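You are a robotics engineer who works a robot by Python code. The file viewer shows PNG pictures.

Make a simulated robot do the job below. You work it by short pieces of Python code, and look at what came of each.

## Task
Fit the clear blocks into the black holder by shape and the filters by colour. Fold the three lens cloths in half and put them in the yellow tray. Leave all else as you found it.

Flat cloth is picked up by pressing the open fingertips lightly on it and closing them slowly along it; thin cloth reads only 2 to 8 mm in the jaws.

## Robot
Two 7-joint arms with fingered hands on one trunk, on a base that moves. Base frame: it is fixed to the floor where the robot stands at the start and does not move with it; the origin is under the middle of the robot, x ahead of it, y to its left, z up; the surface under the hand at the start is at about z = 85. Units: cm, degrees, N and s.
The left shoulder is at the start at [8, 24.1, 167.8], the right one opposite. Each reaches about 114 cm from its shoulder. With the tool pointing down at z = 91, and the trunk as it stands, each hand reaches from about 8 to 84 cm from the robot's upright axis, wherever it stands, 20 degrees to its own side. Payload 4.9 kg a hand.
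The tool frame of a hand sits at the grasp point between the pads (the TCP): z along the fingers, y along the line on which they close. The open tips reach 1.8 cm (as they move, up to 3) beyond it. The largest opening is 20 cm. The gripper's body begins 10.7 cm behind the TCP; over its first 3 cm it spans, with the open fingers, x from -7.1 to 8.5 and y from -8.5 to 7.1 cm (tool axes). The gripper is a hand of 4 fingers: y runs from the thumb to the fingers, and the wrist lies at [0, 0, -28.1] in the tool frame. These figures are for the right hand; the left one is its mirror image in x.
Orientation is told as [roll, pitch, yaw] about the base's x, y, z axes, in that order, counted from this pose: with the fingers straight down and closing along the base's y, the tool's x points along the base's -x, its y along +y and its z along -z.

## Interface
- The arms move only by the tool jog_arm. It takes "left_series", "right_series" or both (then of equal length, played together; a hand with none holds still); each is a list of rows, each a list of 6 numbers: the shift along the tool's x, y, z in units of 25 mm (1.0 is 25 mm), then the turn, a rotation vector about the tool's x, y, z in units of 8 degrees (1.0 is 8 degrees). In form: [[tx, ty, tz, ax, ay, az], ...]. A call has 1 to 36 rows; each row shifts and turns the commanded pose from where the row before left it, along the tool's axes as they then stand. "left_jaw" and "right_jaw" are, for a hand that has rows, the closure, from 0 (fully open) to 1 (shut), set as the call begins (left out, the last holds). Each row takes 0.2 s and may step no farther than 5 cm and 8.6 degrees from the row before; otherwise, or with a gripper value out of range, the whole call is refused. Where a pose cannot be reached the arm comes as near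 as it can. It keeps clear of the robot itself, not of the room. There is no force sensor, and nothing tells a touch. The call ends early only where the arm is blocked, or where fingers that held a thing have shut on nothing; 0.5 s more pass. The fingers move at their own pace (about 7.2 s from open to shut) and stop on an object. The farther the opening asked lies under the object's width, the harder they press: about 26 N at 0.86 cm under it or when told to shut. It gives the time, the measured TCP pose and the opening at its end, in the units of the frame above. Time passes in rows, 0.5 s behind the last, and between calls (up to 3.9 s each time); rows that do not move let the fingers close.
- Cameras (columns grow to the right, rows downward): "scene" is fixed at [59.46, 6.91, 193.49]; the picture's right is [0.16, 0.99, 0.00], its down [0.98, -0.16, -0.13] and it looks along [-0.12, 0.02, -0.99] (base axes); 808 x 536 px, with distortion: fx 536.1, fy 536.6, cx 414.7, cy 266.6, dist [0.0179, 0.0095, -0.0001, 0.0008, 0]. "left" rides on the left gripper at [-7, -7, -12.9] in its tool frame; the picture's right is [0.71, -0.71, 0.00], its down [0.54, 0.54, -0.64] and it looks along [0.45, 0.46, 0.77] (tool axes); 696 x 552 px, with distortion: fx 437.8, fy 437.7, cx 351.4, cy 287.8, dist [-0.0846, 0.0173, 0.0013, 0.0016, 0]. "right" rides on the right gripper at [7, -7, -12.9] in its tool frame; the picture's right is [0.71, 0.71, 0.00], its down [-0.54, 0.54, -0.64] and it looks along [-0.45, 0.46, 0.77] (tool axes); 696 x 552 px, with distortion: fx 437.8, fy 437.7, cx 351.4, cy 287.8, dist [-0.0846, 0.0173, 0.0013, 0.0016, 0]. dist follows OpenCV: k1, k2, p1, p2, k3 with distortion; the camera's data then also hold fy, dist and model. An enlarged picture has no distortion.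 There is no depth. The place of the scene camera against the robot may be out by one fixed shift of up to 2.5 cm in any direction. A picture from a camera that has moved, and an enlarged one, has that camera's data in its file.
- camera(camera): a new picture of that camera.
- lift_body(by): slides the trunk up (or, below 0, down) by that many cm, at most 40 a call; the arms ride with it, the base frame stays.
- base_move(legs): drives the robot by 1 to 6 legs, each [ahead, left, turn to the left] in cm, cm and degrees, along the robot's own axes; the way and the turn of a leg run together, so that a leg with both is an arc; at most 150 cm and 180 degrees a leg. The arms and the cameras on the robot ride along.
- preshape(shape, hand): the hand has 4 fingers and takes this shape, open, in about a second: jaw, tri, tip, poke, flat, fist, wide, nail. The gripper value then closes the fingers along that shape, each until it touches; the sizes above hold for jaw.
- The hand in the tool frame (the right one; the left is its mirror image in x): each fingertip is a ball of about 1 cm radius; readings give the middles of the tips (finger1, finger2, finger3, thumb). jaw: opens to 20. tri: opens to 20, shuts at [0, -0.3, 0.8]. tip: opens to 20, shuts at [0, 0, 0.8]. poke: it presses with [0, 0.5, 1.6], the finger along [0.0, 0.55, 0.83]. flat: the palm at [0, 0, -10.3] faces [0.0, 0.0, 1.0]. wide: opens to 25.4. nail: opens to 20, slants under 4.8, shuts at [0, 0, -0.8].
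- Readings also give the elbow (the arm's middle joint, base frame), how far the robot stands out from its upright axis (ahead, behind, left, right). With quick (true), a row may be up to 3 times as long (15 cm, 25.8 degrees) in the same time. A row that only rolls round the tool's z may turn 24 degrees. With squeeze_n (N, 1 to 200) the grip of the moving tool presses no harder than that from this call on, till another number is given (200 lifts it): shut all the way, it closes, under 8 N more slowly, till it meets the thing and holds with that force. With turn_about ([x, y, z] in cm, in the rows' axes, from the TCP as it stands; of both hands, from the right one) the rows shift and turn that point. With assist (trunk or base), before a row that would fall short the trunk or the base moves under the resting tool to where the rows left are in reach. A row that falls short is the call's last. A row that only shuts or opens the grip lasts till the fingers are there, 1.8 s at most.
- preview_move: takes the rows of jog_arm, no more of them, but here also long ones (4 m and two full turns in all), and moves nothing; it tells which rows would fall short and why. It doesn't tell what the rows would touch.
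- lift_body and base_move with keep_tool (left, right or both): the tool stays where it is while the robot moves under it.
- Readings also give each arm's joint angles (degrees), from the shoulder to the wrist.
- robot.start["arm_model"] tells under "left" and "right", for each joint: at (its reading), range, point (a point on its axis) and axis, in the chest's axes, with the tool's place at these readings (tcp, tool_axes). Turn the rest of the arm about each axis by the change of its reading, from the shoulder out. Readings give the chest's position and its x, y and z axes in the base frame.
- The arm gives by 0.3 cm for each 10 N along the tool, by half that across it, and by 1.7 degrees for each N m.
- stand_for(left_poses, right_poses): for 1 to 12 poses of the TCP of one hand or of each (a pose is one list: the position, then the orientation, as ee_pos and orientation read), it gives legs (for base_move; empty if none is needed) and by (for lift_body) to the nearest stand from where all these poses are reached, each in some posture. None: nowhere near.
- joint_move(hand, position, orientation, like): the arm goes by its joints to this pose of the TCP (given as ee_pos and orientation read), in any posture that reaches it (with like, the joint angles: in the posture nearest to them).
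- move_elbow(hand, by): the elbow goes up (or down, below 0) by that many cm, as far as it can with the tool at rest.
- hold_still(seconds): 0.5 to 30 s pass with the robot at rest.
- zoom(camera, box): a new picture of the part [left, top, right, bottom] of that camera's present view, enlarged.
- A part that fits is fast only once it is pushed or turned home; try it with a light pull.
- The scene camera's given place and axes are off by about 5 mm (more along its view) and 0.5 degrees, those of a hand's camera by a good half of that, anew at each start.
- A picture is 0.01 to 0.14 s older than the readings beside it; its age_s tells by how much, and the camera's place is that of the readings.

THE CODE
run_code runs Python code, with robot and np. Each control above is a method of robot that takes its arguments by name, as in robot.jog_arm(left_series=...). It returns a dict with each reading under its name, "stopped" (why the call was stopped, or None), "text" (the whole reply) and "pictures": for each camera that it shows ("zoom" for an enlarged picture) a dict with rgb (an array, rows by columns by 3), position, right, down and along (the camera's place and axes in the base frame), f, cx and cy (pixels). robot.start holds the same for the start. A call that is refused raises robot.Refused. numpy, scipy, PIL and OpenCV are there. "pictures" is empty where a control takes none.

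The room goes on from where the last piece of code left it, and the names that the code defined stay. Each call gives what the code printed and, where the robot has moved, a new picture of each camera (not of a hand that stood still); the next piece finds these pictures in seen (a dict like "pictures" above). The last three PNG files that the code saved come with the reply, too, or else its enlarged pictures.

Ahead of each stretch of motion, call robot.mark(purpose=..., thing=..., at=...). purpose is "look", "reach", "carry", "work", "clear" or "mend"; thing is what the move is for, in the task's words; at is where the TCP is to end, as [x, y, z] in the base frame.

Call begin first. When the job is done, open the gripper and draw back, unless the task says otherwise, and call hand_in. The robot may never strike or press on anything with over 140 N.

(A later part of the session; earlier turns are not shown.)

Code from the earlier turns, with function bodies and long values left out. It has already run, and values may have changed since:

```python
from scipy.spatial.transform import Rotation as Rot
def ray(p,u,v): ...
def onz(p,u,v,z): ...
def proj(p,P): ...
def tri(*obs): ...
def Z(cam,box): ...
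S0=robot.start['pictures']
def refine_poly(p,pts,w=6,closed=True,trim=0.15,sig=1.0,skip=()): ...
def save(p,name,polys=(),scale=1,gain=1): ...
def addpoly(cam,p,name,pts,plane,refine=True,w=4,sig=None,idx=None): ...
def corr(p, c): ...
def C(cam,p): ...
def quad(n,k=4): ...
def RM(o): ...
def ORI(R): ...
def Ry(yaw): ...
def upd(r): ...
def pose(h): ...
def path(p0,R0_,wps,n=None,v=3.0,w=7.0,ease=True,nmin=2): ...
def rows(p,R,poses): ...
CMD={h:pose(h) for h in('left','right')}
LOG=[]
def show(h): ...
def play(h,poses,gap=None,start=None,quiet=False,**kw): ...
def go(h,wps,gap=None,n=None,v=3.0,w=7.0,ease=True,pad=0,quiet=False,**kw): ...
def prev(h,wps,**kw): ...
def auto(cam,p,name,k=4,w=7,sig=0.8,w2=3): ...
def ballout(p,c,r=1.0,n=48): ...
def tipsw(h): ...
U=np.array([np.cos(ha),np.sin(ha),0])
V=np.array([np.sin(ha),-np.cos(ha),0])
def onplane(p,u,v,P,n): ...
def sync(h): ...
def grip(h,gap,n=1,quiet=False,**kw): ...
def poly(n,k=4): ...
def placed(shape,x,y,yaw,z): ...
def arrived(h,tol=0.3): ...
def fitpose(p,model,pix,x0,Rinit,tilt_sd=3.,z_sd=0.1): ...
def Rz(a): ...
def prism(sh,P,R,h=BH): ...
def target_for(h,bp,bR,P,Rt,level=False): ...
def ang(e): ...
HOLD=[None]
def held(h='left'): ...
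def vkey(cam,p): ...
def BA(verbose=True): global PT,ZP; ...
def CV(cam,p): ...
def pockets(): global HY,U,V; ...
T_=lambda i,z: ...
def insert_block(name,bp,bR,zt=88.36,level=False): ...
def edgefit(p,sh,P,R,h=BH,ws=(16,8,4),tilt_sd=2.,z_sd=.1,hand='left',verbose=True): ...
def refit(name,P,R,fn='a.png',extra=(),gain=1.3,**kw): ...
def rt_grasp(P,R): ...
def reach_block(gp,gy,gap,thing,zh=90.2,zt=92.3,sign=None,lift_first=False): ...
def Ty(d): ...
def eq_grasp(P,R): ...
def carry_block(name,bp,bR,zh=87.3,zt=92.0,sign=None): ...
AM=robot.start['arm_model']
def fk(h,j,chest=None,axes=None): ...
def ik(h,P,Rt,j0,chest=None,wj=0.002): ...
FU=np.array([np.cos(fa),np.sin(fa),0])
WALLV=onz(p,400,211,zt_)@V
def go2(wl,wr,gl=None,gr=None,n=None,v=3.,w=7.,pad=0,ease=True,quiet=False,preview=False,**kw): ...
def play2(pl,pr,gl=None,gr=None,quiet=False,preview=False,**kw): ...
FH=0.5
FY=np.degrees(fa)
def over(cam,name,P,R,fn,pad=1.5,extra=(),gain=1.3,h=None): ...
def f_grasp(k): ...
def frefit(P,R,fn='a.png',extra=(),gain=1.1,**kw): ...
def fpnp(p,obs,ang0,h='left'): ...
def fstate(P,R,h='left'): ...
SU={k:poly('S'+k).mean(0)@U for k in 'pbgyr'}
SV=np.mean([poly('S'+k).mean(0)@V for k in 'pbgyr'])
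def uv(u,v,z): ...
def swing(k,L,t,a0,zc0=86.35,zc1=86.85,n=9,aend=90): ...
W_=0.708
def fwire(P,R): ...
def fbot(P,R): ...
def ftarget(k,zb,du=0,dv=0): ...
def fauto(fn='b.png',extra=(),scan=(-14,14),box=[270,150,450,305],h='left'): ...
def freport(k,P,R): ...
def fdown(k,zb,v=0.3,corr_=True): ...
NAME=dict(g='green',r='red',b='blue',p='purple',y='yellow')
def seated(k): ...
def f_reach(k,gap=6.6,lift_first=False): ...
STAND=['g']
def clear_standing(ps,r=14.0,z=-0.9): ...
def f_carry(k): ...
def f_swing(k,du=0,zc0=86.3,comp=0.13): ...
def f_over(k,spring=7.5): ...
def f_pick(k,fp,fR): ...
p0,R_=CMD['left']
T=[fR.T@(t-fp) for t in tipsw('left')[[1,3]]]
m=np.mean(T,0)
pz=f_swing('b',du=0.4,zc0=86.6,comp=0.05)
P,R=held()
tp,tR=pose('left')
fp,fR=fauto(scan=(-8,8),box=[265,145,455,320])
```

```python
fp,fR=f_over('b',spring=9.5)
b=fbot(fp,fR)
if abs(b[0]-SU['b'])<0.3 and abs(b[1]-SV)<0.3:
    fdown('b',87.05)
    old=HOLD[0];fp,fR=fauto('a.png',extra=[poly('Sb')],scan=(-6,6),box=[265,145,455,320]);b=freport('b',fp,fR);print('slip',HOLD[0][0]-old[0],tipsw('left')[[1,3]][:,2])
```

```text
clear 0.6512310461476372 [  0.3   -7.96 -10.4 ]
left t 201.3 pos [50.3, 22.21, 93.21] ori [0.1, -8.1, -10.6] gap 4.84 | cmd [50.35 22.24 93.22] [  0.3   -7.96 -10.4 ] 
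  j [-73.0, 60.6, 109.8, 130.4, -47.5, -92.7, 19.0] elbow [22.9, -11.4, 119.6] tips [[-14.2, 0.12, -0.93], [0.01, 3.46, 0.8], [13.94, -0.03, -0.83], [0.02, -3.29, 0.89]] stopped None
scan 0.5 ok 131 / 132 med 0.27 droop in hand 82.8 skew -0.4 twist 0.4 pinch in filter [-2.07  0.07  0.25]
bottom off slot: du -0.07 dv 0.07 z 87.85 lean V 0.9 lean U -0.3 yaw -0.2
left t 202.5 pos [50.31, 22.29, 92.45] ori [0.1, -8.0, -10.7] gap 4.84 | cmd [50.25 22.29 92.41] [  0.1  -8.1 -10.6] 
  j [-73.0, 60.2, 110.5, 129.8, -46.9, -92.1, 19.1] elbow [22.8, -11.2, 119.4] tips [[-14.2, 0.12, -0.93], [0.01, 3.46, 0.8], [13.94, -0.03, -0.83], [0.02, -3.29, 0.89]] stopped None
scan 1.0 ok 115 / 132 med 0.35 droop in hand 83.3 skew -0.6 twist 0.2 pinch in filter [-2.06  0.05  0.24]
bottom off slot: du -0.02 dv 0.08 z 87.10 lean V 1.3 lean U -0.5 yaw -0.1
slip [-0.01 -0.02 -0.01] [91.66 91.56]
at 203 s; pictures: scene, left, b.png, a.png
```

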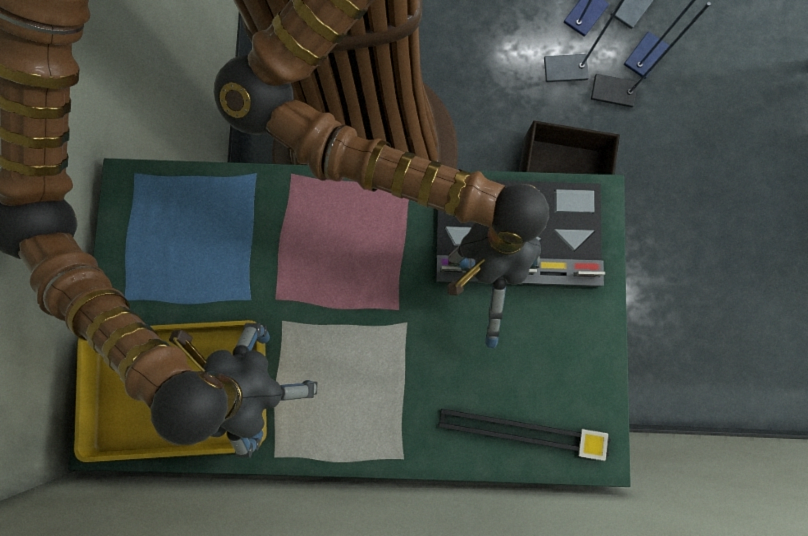

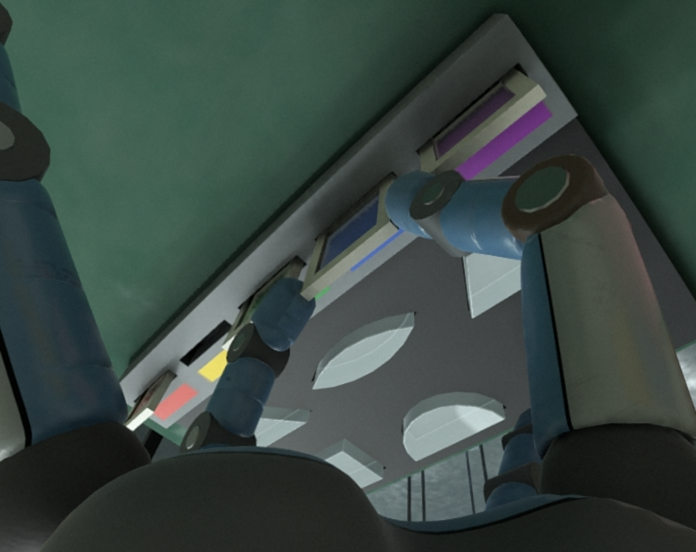

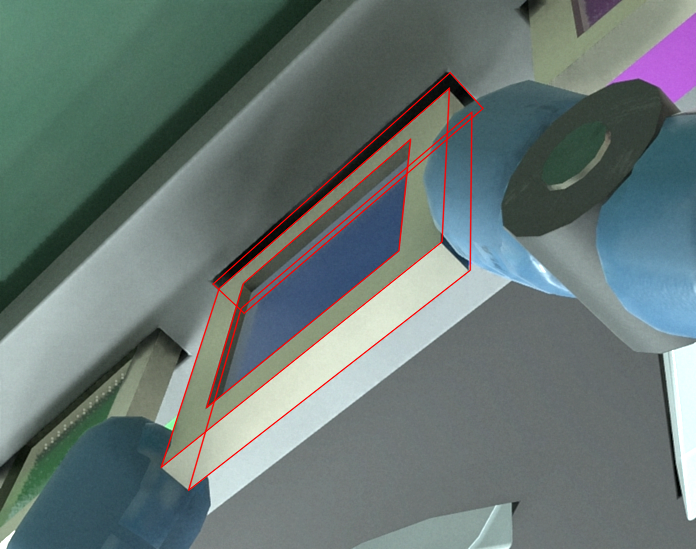

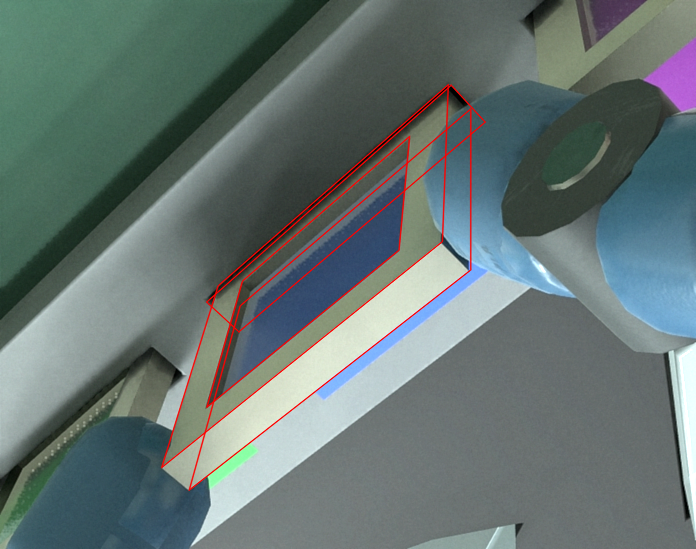

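```python
robot.mark(purpose='clear',thing='blue filter',at=CMD['left'][0].tolist())
grip('left',5.45)
zf=Z('left',[220,40,580,380]);p=C('left',zf)
save(zf,'b.png',[proj(p,q) for k in 'pbg' for q in fwire(*seated(k))[:2]],gain=1.8)
zf=Z('left',[265,145,455,320]);p=C('left',zf)
save(zf,'a.png',[proj(p,q) for q in fwire(*seated('b'))],gain=1.8)
```

```text
left t 203.8 pos [50.31, 22.29, 92.46] ori [0.1, -8.0, -10.7] gap 5.35 | cmd [50.25 22.29 92.41] [  0.1  -8.1 -10.6] 
  j [-73.1, 60.3, 110.5, 129.8, -46.9, -92.1, 19.1] elbow [22.8, -11.2, 119.4] tips [[-14.63, 0.01, -1.31], [-0.01, 3.72, 0.76], [14.24, -0.08, -1.09], [0.0, -3.68, 0.81]] stopped None
at 204 s; pictures: scene, left, b.png, a.png
```

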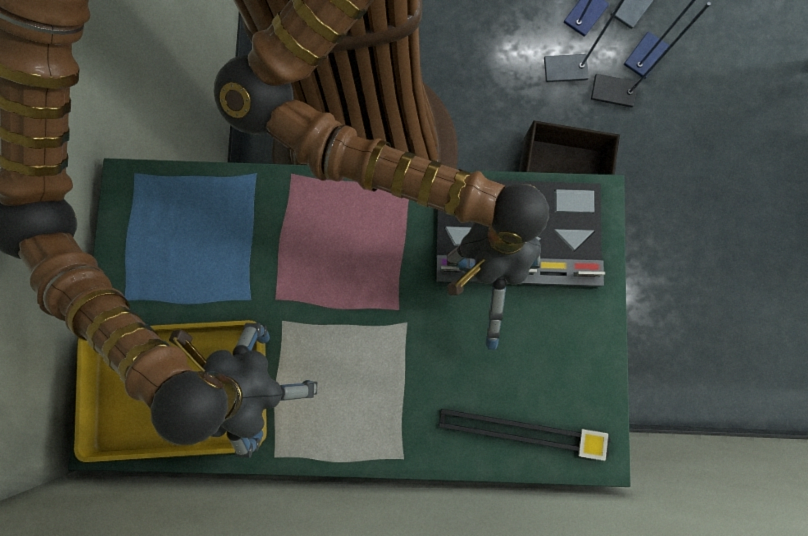

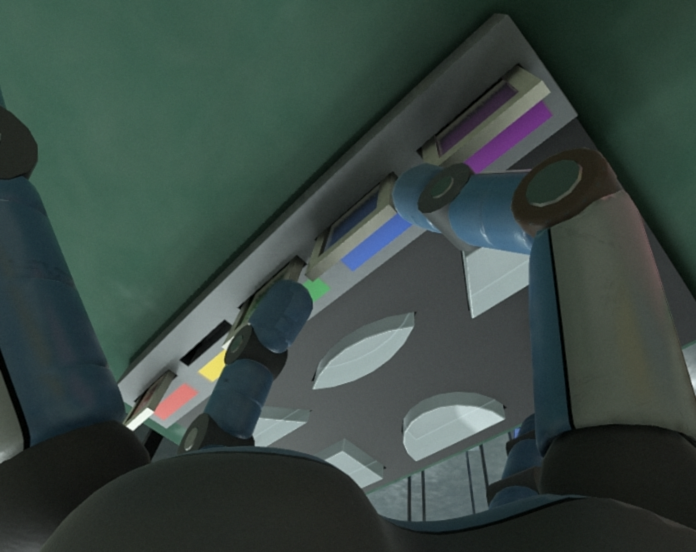

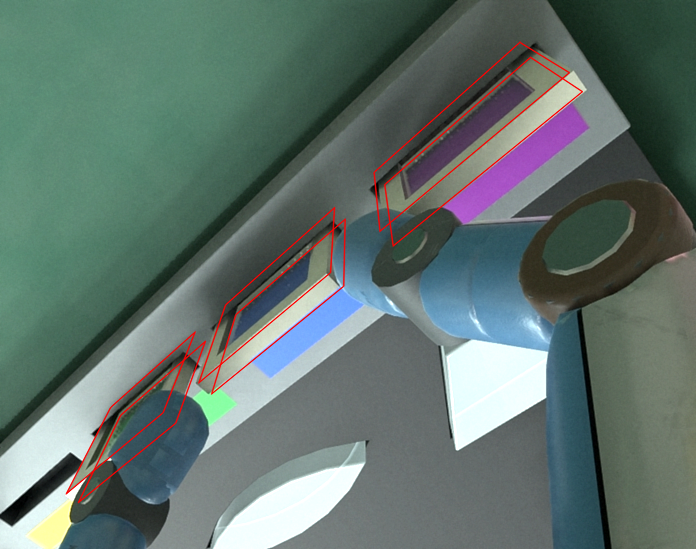

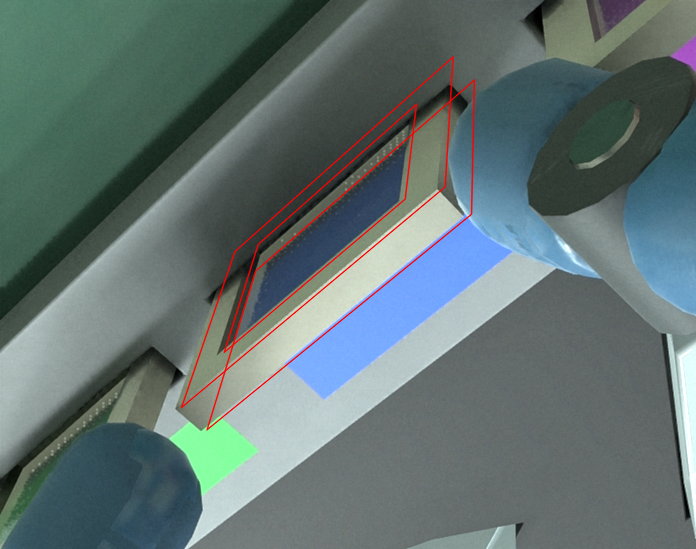

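```python
STAND.append('b')
p0,R_=CMD['left'];robot.mark(purpose='clear',thing='blue filter',at=(p0+[0,0,1.2]).tolist());go('left',[(p0+[0,0,1.2],R_)],n=2,quiet=True)
def f_reach(k,gap=6.6):
    gp,S=f_grasp(k);p0,R_=CMD['left'];y0=ORI(R_)[2];y1=FY-180
    e=gp+[0,0,2.2];mid=lambda f,z:np.r_[(p0+(e-p0)*f)[:2],z]
    w=[(mid(.08,94.2),Ry(y0-9)@Ty(-4)),(mid(.45,93.8),Ry(y0+(y1-y0)*.62)),(mid(.8,92),Ry(y0+(y1-y0)*.95)),(e,S)]
    ps=path(*CMD['left'],w,w=7.8)
    print('max V of side tips',max(max((q+R@[s*14.6,0,0])@V+1.2 for s in(-1,1)) for q,R in ps),'wall',WALLV,'clear',clear_standing(ps,14.6,-1.3))
    prev('left',w,w=7.8)
    robot.mark(purpose='reach',thing=NAME[k]+' filter',at=e.tolist())
    play('left',ps,gap=gap)
    fc=poly('F'+k).mean(0)-[0,0,FH]
    return frefit(fc,Rz(FY),ws=(5,3),tilt_sd=.05,z_sd=.05)
G=0.48
fp,fR=f_reach('y',gap=6.0)
```

```text
max V of side tips 80.77796771420417 wall 87.1624904578467 clear 1.254302710318571
18 every row is in reach
left fingertips at the last pose, as now bent (base frame): [[81.2, 21.1, 90.6], [89.2, 33.9, 88.5], [90.2, 48.9, 90.7], [82.2, 36.2, 88.5]]
left t 208.9 pos [85.66, 35.07, 89.4] ori [0.0, -0.1, -108.2] gap 5.92 | cmd [85.71 34.93 89.33] [   0.      0.   -108.23] 
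  j [-14.4, 61.4, 67.3, 48.8, -54.0, -86.4, -47.8] elbow [47.7, 17.8, 122.8] tips [[-14.63, 0.01, -1.31], [0.04, 3.94, 0.75], [14.62, 0.06, -1.35], [-0.02, -4.01, 0.78]] stopped None
edgefit [86.37 36.85 86.08] [ 0.  -0.  71.7] moved [ 0.03 -0.    0.  ] n 121 med 0.01750746097802445
at 209 s; pictures: scene, left, a.png
```

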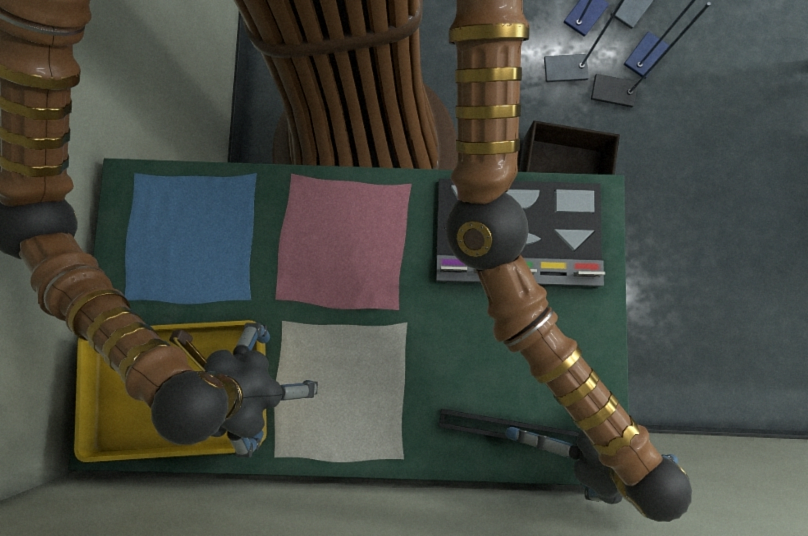

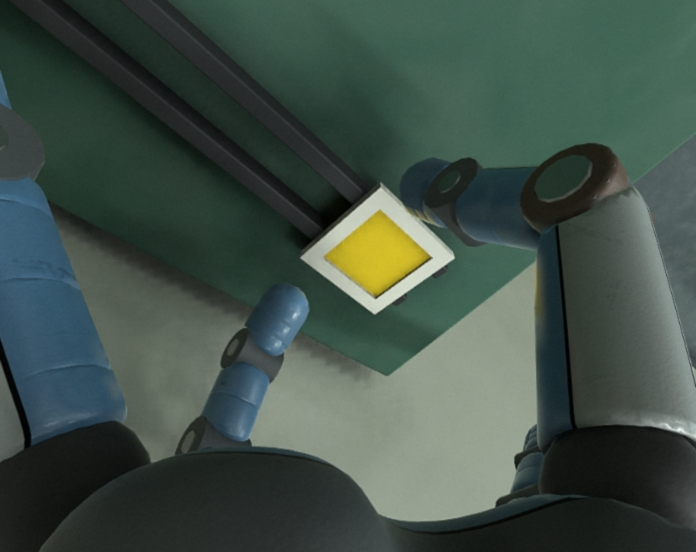

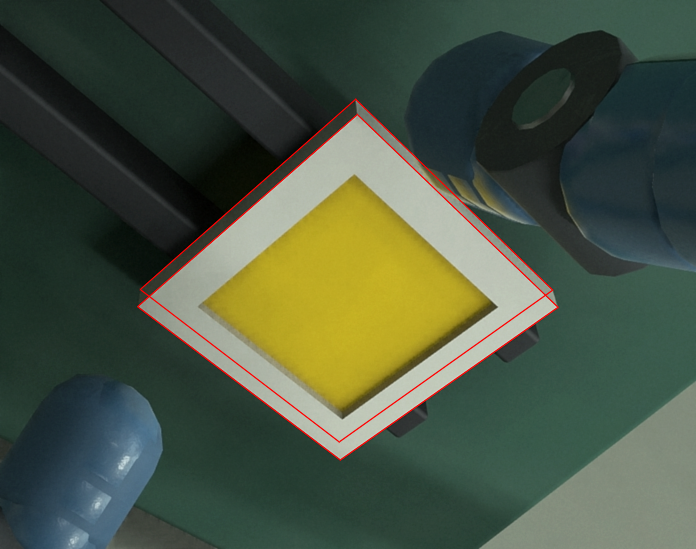

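```python
G=0.46
tp,tR=pose('left');CMD['left']=((CMD['left'][0]+tp)/2,tR)
gp=fp+fR@[-(2.5-G),0,.36+.8];S=Ry(ang(fR[:,0])-180)
robot.mark(purpose='reach',thing='yellow filter',at=gp.tolist())
go('left',[(gp,S)],v=0.8)
T=[fR.T@(t-fp) for t in tipsw('left')[[1,3]]];print('tips',T);m=np.mean(T,0)
if arrived('left') and abs(m[2]-.36)<0.11 and -2.17<m[0]<-1.92:
    grip('left',4.4,squeeze_n=1);pz=f_carry('y')
```

```text
left t 210.3 pos [85.78, 34.96, 87.17] ori [0.0, -0.1, -108.1] gap 5.92 | cmd [85.73 34.91 87.24] [   0.     0.  -108.3] 
  j [-13.2, 60.6, 67.0, 45.6, -53.4, -84.0, -46.3] elbow [47.6, 18.7, 122.3] tips [[-14.63, 0.01, -1.31], [0.04, 3.94, 0.75], [14.62, 0.06, -1.35], [-0.02, -4.01, 0.78]] stopped None
tips [array([-1.93, -3.97,  0.34]), array([-2.02,  3.98,  0.31])]
left t 211.4 pos [85.78, 34.97, 87.19] ori [0.0, -0.1, -108.1] gap 4.95 | cmd [85.73 34.91 87.24] [   0.     0.  -108.3] 
  j [-13.2, 60.6, 67.0, 45.6, -53.4, -84.0, -46.3] elbow [47.6, 18.7, 122.3] tips [[-14.47, -0.01, -1.21], [0.03, 3.46, 0.81], [14.09, 0.03, -0.97], [-0.02, -3.36, 0.79]] stopped None
max V of side tips 80.81883134065771 clear 2.1798310977500615
left t 216.0 pos [60.28, 33.79, 90.32] ori [0.2, -0.1, -11.0] gap 4.95 | cmd [60.28 33.85 90.4 ] [  0.     0.   -10.76] 
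  j [-47.3, 56.6, 96.3, 106.9, -56.1, -93.9, 18.7] elbow [36.2, -0.4, 117.9] tips [[-14.47, -0.01, -1.21], [0.03, 3.46, 0.81], [14.14, -0.02, -0.87], [-0.02, -3.36, 0.79]] stopped None
at 216 s; pictures: scene, left, a.png
```

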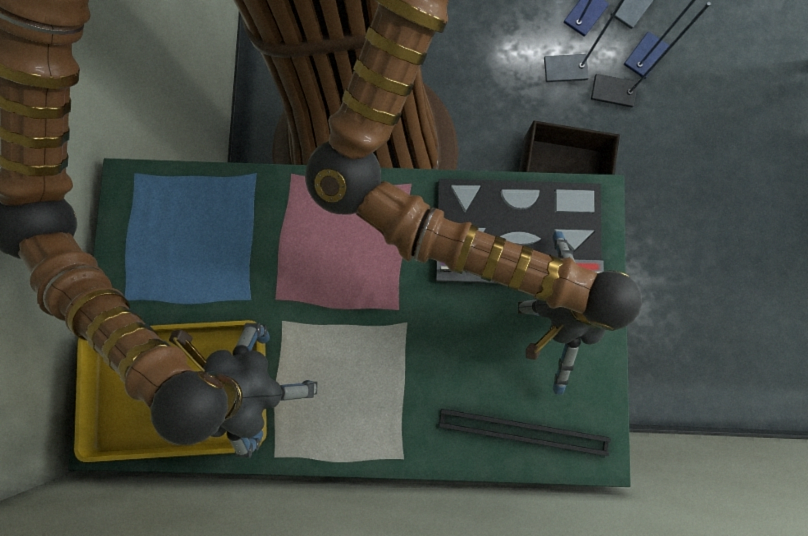

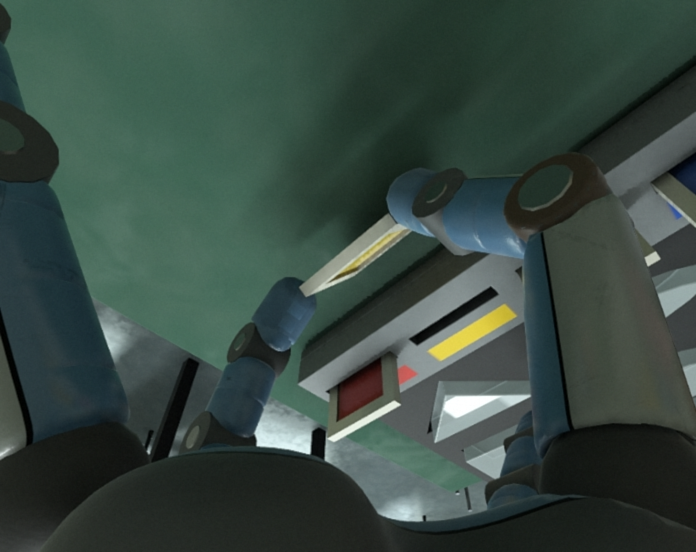

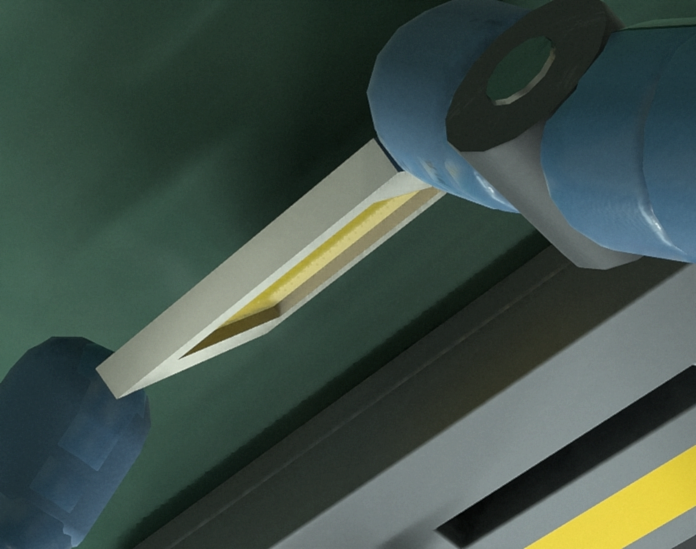

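```python
fp,fR=fpnp(pz,{(-1,1,1):(398,170),(-1,-1,1):(118,399),(1,-1,1):(265,334),(-1,-1,0):(96,369),(-1,1,0):(374,138),(W_,-W_,1):(281,316),(-W_,-W_,1):(178,358)},52)
print(fbot(fp,fR),[fR.T@(t-fp) for t in tipsw('left')[[1,3]]])
```

```text
res 1.1335229559811637
droop in hand 54.2 skew 0.8 twist -0.3 pinch in filter [-2.22  0.02  0.28]
[44.56 50.18 85.67] [array([-2.14, -3.44,  0.28]), array([-2.28,  3.38,  0.28])]
at 216 s; pictures: none, as the robot has not moved
```

```python
pz=f_swing('y',du=0,zc0=86.4,comp=0.03)
fp,fR=fauto(scan=(-8,8),box=[265,145,455,320]);freport('y',fp,fR)
```

```text
L 4.715726080336978 t 0.22302145102577114 a0 54.31311380615471 clear 0.8347430621702172
left t 219.3 pos [55.11, 34.79, 92.35] ori [-0.1, 0.0, -10.5] gap 4.95 | cmd [55.15 34.83 92.34] [  0.     0.   -10.76] 
  j [-49.9, 55.8, 98.3, 115.9, -55.4, -98.0, 13.5] elbow [34.7, -1.3, 117.2] tips [[-14.47, -0.01, -1.21], [0.03, 3.46, 0.81], [14.14, -0.02, -0.87], [-0.02, -3.36, 0.79]] stopped None
scan 0.0 ok 131 / 132 med 0.27 droop in hand 91.3 skew 0.5 twist 0.4 pinch in filter [-2.18 -0.03  0.22]
bottom off slot: du -0.04 dv 2.34 z 86.87 lean V 1.3 lean U 0.4 yaw -0.1
at 219 s; pictures: scene, left, a.png, b.png
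```

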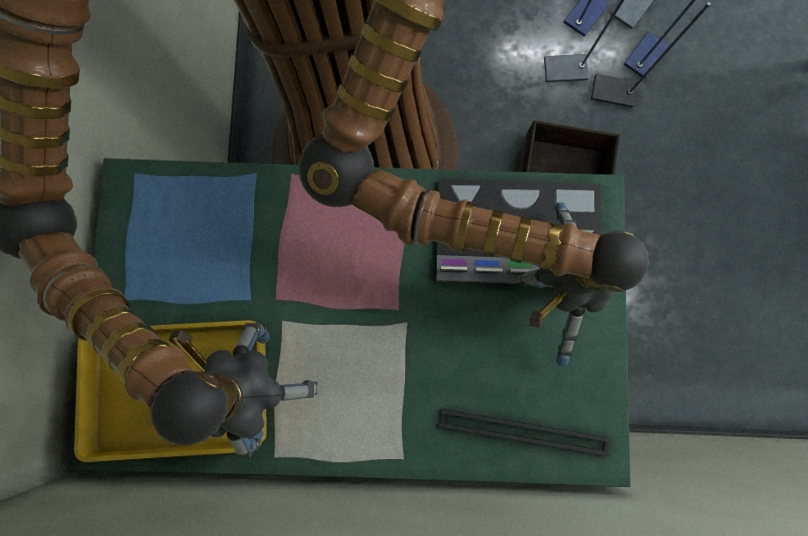

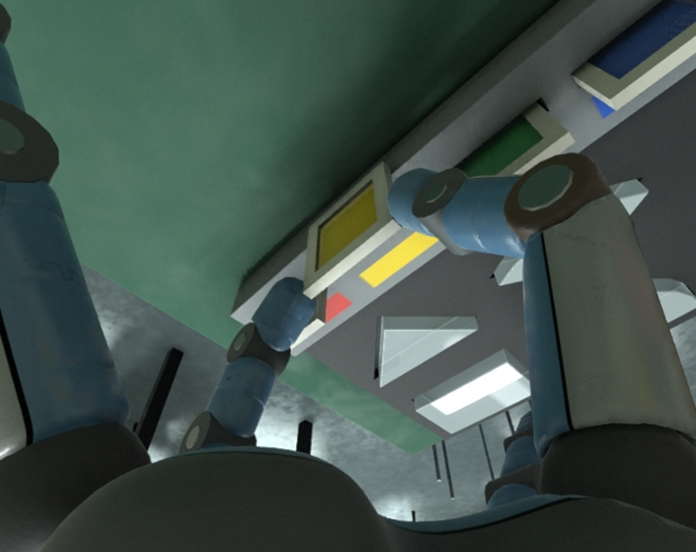

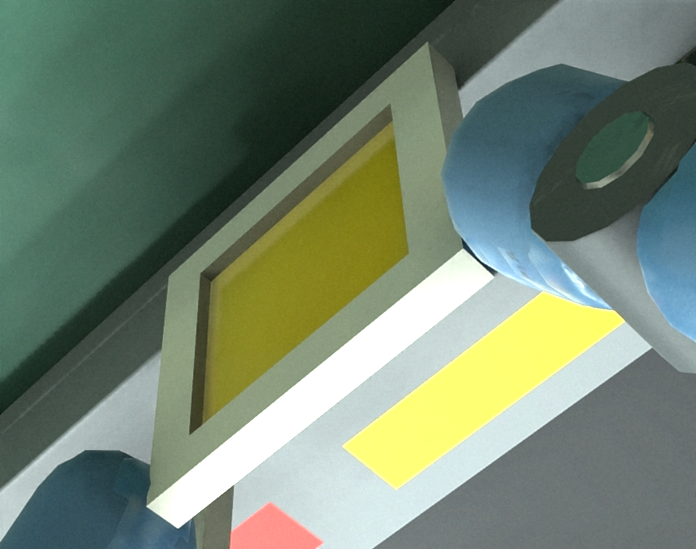

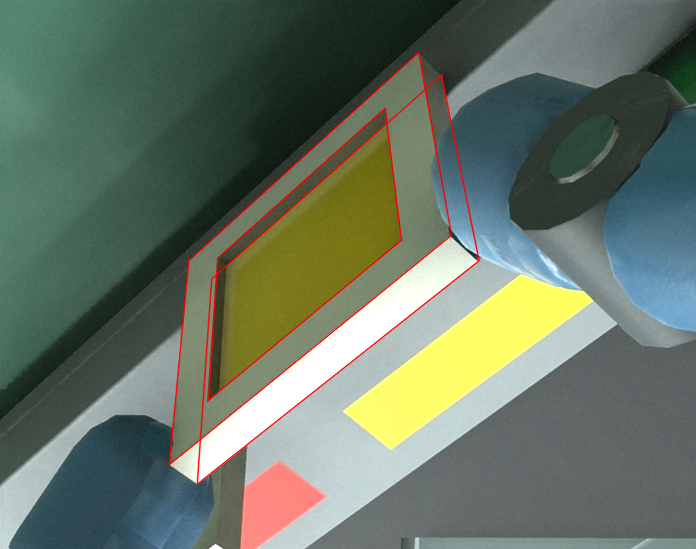

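```python
fp,fR=f_over('y',spring=5.5)
b=fbot(fp,fR)
if abs(b[0]-SU['y'])<0.3 and abs(b[1]-SV)<0.3:
    fdown('y',86.98)
    old=HOLD[0];fp,fR=fauto('a.png',extra=[poly('Sy')],scan=(-6,6),box=[265,145,455,320]);b=freport('y',fp,fR);print('slip',HOLD[0][0]-old[0],tipsw('left')[[1,3]][:,2])
```

```text
clear 0.7463726267661985 [ -0.5   -4.21 -10.39]
left t 221.4 pos [52.95, 35.33, 93.39] ori [-0.4, -4.2, -10.5] gap 4.95 | cmd [52.87 35.3  93.33] [ -0.5   -4.21 -10.39] 
  j [-51.1, 56.1, 101.2, 122.1, -51.1, -98.9, 8.6] elbow [34.2, -1.9, 117.3] tips [[-14.47, -0.01, -1.21], [0.03, 3.46, 0.81], [14.14, -0.02, -0.87], [-0.02, -3.36, 0.79]] stopped None
scan -0.5 ok 131 / 132 med 0.26 droop in hand 85.1 skew 0.5 twist 0.3 pinch in filter [-2.18 -0.03  0.23]
bottom off slot: du 0.06 dv 0.02 z 87.91 lean V -0.7 lean U 0.1 yaw -0.1
left t 222.7 pos [52.81, 35.27, 92.45] ori [-0.4, -4.1, -10.5] gap 4.95 | cmd [52.92 35.28 92.46] [ -0.4  -4.2 -10.5] 
  j [-51.5, 55.7, 102.2, 121.6, -50.3, -98.1, 9.0] elbow [33.9, -1.9, 117.0] tips [[-14.47, -0.01, -1.21], [0.03, 3.46, 0.81], [14.14, -0.02, -0.87], [-0.02, -3.36, 0.79]] stopped None
scan 1.5 ok 131 / 132 med 0.5 droop in hand 86.6 skew -0.5 twist 0.0 pinch in filter [-2.16 -0.04  0.25]
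bottom off slot: du -0.11 dv 0.03 z 86.99 lean V 0.7 lean U -0.9 yaw 0.2
slip [-0.08 -0.04 -0.02] [91.62 91.69]
at 223 s; pictures: scene, left, b.png, a.png
```

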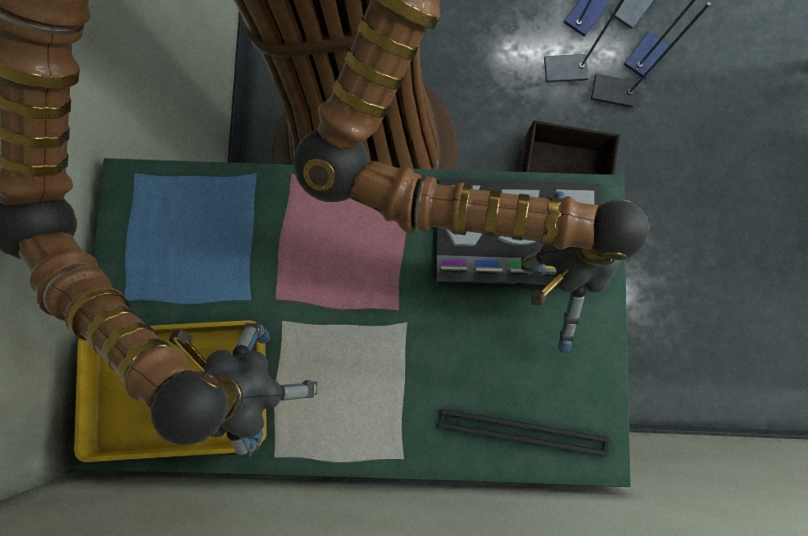

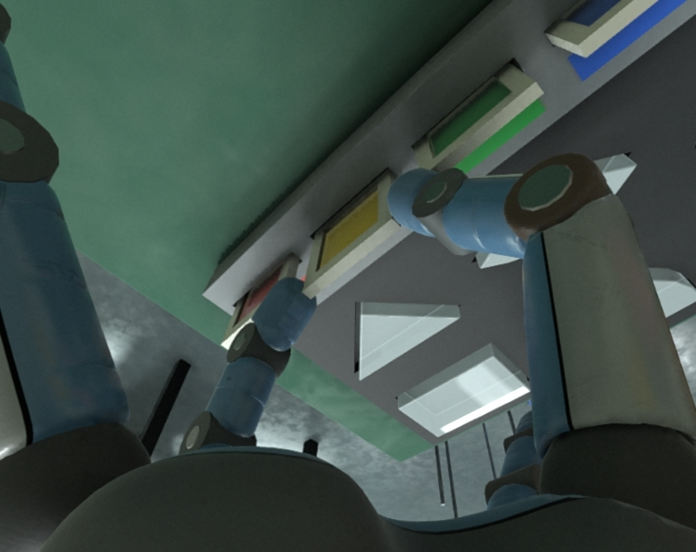

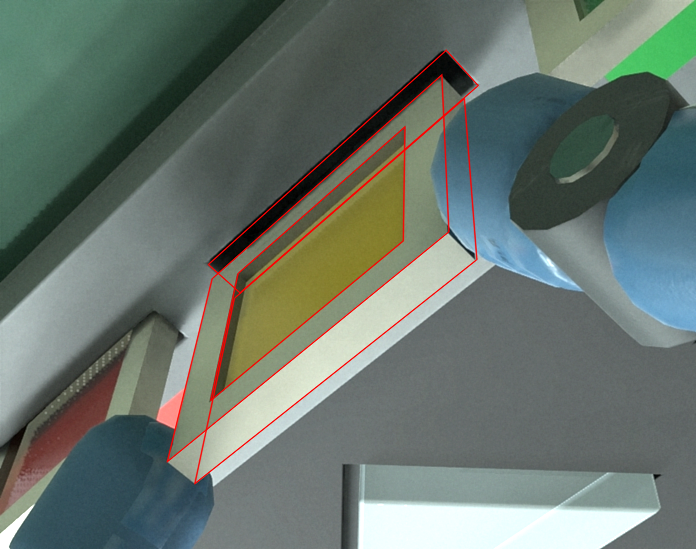

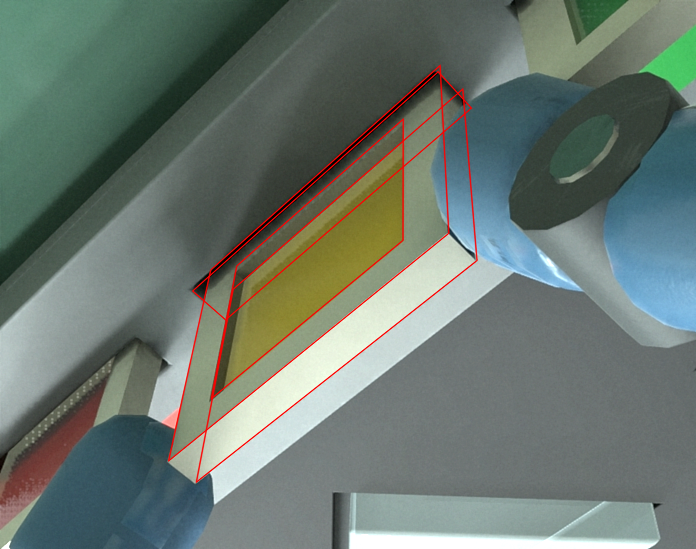

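```python
robot.mark(purpose='clear',thing='yellow filter',at=CMD['left'][0].tolist())
grip('left',5.5)
zf=Z('left',[200,40,580,380]);p=C('left',zf)
save(zf,'a.png',[proj(p,q) for k in 'gyr' for q in fwire(*seated(k))[:2]],gain=1.8)
zc=Z('scene',[60,140,430,480]);save(zc,'b.png',gain=1.4)
zr=Z('right',[0,0,420,330]);save(zr,'c.png',gain=1.8)
```

```text
left t 223.7 pos [52.85, 35.29, 92.46] ori [-0.4, -4.2, -10.5] gap 5.48 | cmd [52.92 35.28 92.46] [ -0.4  -4.2 -10.5] 
  j [-51.5, 55.7, 102.2, 121.6, -50.3, -98.1, 8.9] elbow [33.9, -1.9, 117.0] tips [[-14.31, 0.05, -1.11], [-0.07, 3.72, 0.83], [14.33, 0.04, -0.96], [0.05, -3.61, 0.75]] stopped None
at 224 s; pictures: scene, left, a.png, b.png, c.png
```

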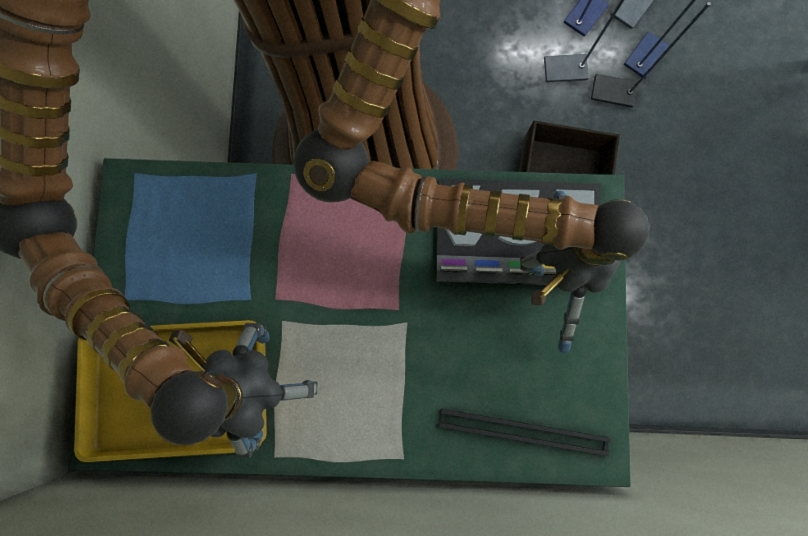

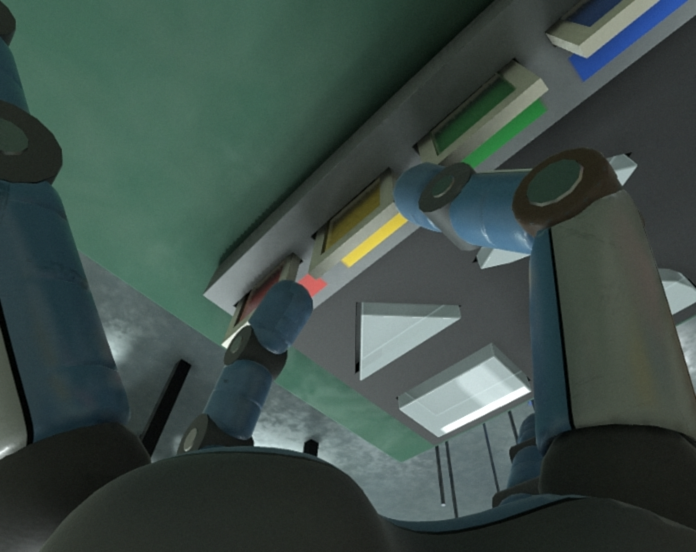

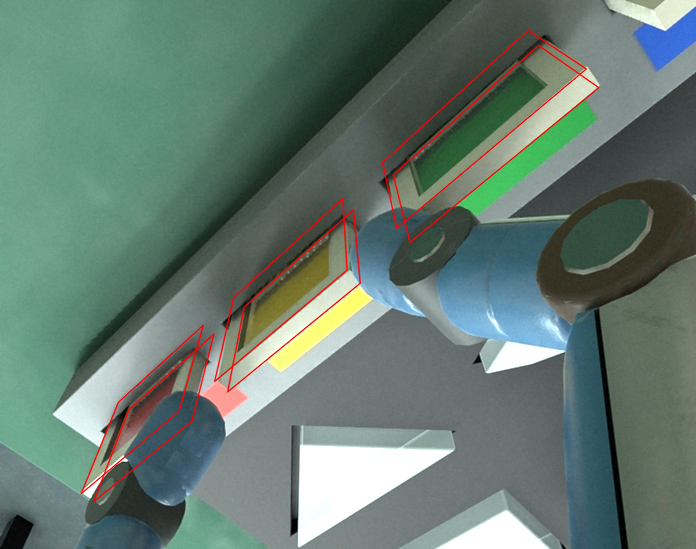

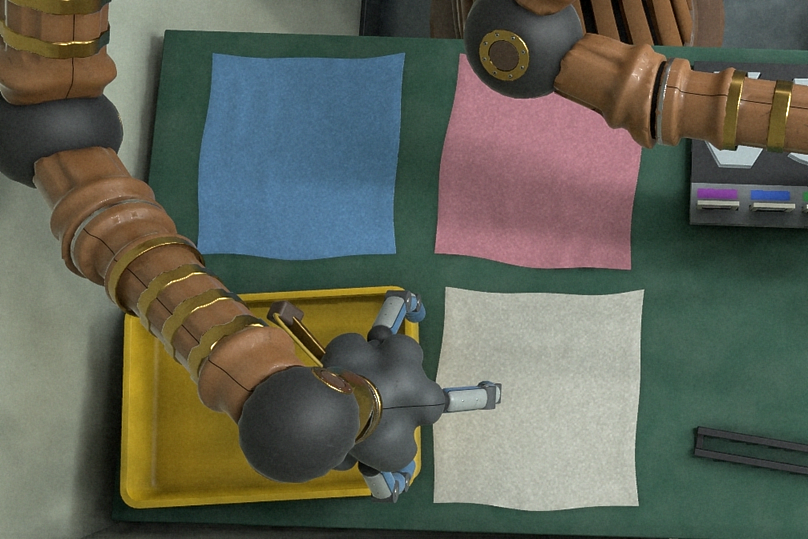

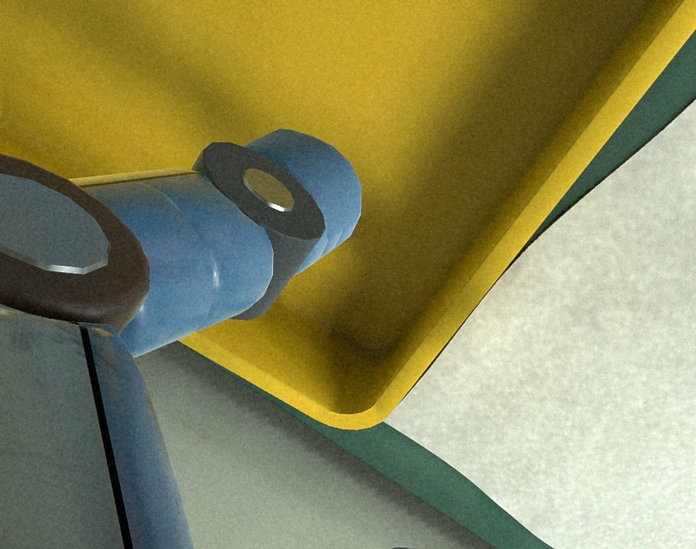

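```python
STAND.append('y')
pc=C('scene',zc);pr_=C('right',zr)
def UV(P): P=np.array(P);return np.array([P@U,P@V,P[2]])
CL={'blue':[(213,53),(405,53),(395,254),(198,251)],'pink':[(460,54),(648,70),(630,269),(435,253)],'white':[(446,287),(644,290),(638,506),(434,502)]}
for k,v in CL.items():
    CL[k]=np.array([onz(pc,*a,85.0) for a in v]);print(k,[UV(a)[:2] for a in CL[k]],np.linalg.norm(np.roll(CL[k],-1,0)-CL[k],axis=1))
for z in(87,88,89,90,91):
    print(z,'scene far',[UV(onz(pc,*a,z))[:2] for a in[(150,507),(390,495)]],'right far',[UV(onz(pr_,*a,z))[:2] for a in[(185,345),(320,421)]],'scene side',UV(onz(pc,421,460,z))[:2],'right side',[UV(onz(pr_,*a,z))[:2] for a in[(400,404),(696,31)]])
print('rim',[UV(onz(pc,*a,89))[:2] for a in[(124,330),(120,480),(260,291),(380,286)]])
print('floor',[UV(onz(pc,*a,85.2))[:2] for a in[(157,340),(154,470),(200,484),(330,478)]])
sc=C('scene',S0['scene'])
print('table',[UV(onz(sc,*a,84.83))[:2] for a in[(104,158),(626,175),(630,487),(69,472)]])
zw2=Z('scene',[190,20,290,160]);save(zw2,'a.png',gain=2.5)
```

```text
blue [array([-41.4,  27. ]), array([-16.34,  26.17]), array([-15.75,  52.45]), array([-40.72,  52.88])] [25.08 26.28 24.97 25.89]
pink [array([-9.14, 26.07]), array([15.49, 27.42]), array([14.08, 53.38]), array([-10.7 ,  52.16])] [24.67 26.   24.81 26.13]
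white [array([-9.03, 56.4 ]), array([15.94, 55.97]), array([16.11, 82.22]), array([-8.81, 82.54])] [24.97 26.25 24.92 26.15]
87 scene far [array([-42.26,  83.77]), array([-13.66,  81.46])] right far [array([-17.91,  83.93]), array([-11.46,  83.27])] scene side [-10.22  77.27] right side [array([-9.3 , 79.66]), array([-11.03,  60.25])]
88 scene far [array([-41.7 ,  83.53]), array([-13.37,  81.25])] right far [array([-17.82,  83.06]), array([-11.62,  82.43])] scene side [-9.96 77.1 ] right side [array([-9.53, 78.96]), array([-11.2 ,  60.27])]
89 scene far [array([-41.14,  83.29]), array([-13.07,  81.03])] right far [array([-17.73,  82.2 ]), array([-11.77,  81.59])] scene side [-9.7  76.92] right side [array([-9.77, 78.25]), array([-11.37,  60.29])]
90 scene far [array([-40.58,  83.05]), array([-12.78,  80.82])] right far [array([-17.64,  81.34]), array([-11.92,  80.75])] scene side [-9.44 76.75] right side [array([-10.  ,  77.55]), array([-11.53,  60.31])]
91 scene far [array([-40.01,  82.82]), array([-12.49,  80.6 ])] right far [array([-17.55,  80.47]), array([-12.07,  79.91])] scene side [-9.18 76.57] right side [array([-10.23,  76.84]), array([-11.7 ,  60.33])]
rim [array([-46.51,  62.89]), array([-45.01,  80.35]), array([-30.57,  57.7 ]), array([-16.07,  56.62])]
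floor [array([-44.59,  64.15]), array([-43.26,  79.83]), array([-37.47,  81.3 ]), array([-21.66,  80.08])]
table [array([-48.06,  23.98]), array([60.21, 24.  ]), array([59.7 , 85.79]), array([-47.86,  86.31])]
at 224 s; pictures: a.png
```

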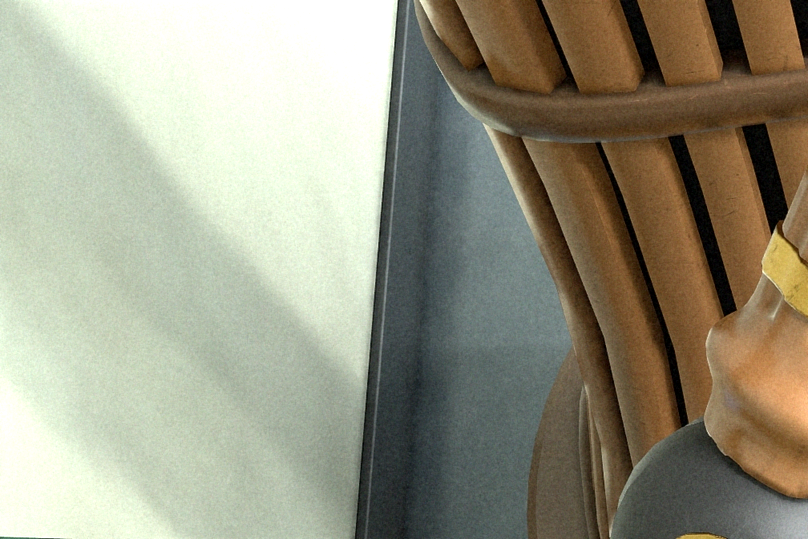

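```python
pw=C('scene',zw2)
for uvp in[(421,300),(407,530)]:
    A=onz(pw,*uvp,0);print('foot',UV(A))
print('wall at baseboard top',[UV(onz(pw,*a,10)) for a in[(376,300),(357,530),(399,10)]])
r=robot.preview_move(right_series=[[0,0,0.1,0,0,0]]);print(r.keys())
def jac(h,j,chest,axes):
    p,R,_=fk(h,j,chest,axes);J=[]
    for i in range(7):
        d=np.zeros(7);d[i]=.01;p2,R2,_=fk(h,j+d,chest,axes);J.append(np.r_[p2-p,Rot.from_matrix(R2@R.T).as_rotvec()*30]/.01)
    return p,R,np.array(J).T
def simik(h,j,poses,chest=None,axes=None,lim=True):
    j=np.array(j,float);rg=np.array(AM[h]['range']);out=[]
    for P,Rt in poses:
        for it in range(3):
            p,R,J=jac(h,j,chest,axes);e=np.r_[P-p,Rot.from_matrix(Rt@R.T).as_rotvec()*30];Wt=np.ones(7)
            for _ in range(3):
                Jw=J*Wt;d=Wt*(Jw.T@np.linalg.solve(Jw@Jw.T+1e-5*np.eye(6),e));bad=((j+d)>rg[:,1]-1)&(d>0)|((j+d)<rg[:,0]+1)&(d<0)
                if not(lim and bad.any()): break
                Wt[bad]=1e-3
            j=j+d
        out.append(j.copy())
    return np.array(out)
for a,b in zip(LOG[:-1],LOG[1:]):
    pa,pb=np.array(a['left_ee_pos']),np.array(b['left_ee_pos'])
    if np.linalg.norm(pa-pb)>15 and abs(a['chest position'][2]-b['chest position'][2])<2:
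        ps=path(pa,RM(a['left_orientation']),[(pb,RM(b['left_orientation']))],v=2,w=6)
        js=simik('left',a['left_joint angles'],ps,a['chest position'],a['chest axes'])
        print(pb,'pred',fk('left',js[-1],b['chest position'],b['chest axes'])[2][3].round(0),'real',b['left_elbow'])
```

```text
foot [-49.38 -28.35   0.  ]
foot [-49.02  -5.1    0.  ]
wall at baseboard top [array([-50.08, -23.71,  10.  ]), array([-50.13,  -1.65,  10.  ]), array([-50.1 , -52.48,  10.  ])]
dict_keys(['stopped', 'text', 'every row is in reach', 'right fingertips at the last pose, as now bent (base frame)', 'pictures'])
[38.86 42.5  89.72] pred [ 15.   9. 126.] real [15.7, 8.9, 126.3]
[65.13 13.56 90.2 ] pred [ 30.   1. 136.] real [28.9, 1.0, 135.5]
[36.49 31.57 89.5 ] pred [  5.   6. 127.] real [11.7, 0.3, 129.9]
[71.19 28.62 90.01] pred [ 37.  13. 135.] real [36.2, 12.5, 134.9]
[42.7  19.29 89.64] pred [ 30.  -8. 146.] real [27.4, -8.8, 144.2]
[67.25 40.5  90.28] pred [ 35.  18. 133.] real [34.6, 18.0, 132.2]
[46.15 40.33 89.71] pred [ 32.   5. 135.] real [32.3, 5.0, 135.2]
[59.98 23.97 90.22] pred [ 31.   2. 136.] real [30.1, 2.1, 135.4]
[33.65 20.21 89.68] pred [  4.  -5. 133.] real [9.5, -8.1, 136.6]
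[ 28.7  -18.82  89.94] pred [  6. -18. 152.] real [5.3, -18.1, 152.6]
[45.01 30.21 89.62] pred [  9.  11. 125.] real [12.2, 6.0, 127.0]
[58.92 27.35 91.52] pred [ 35.  -6. 123.] real [34.6, -6.3, 123.2]
[79.57 16.05 89.27] pred [ 41.   3. 121.] real [40.3, 2.0, 120.8]
[61.45 40.39 90.21] pred [ 42.   4. 122.] real [42.0, 3.9, 121.5]
[83.65 28.57 89.48] pred [ 46.  12. 122.] real [45.6, 11.3, 121.8]
[56.49 14.35 90.32] pred [ 25. -12. 122.] real [24.4, -12.2, 122.0]
[81.75 22.43 89.35] pred [ 43.   8. 120.] real [42.8, 7.0, 120.2]
[57.78 20.9  90.49] pred [ 28.  -9. 120.] real [28.4, -8.7, 120.0]
[85.66 35.07 89.4 ] pred [ 48.  19. 123.] real [47.7, 17.8, 122.8]
[60.28 33.79 90.32] pred [ 36.  -0. 118.] real [36.2, -0.4, 117.9]
at 224 s; pictures: scene
```

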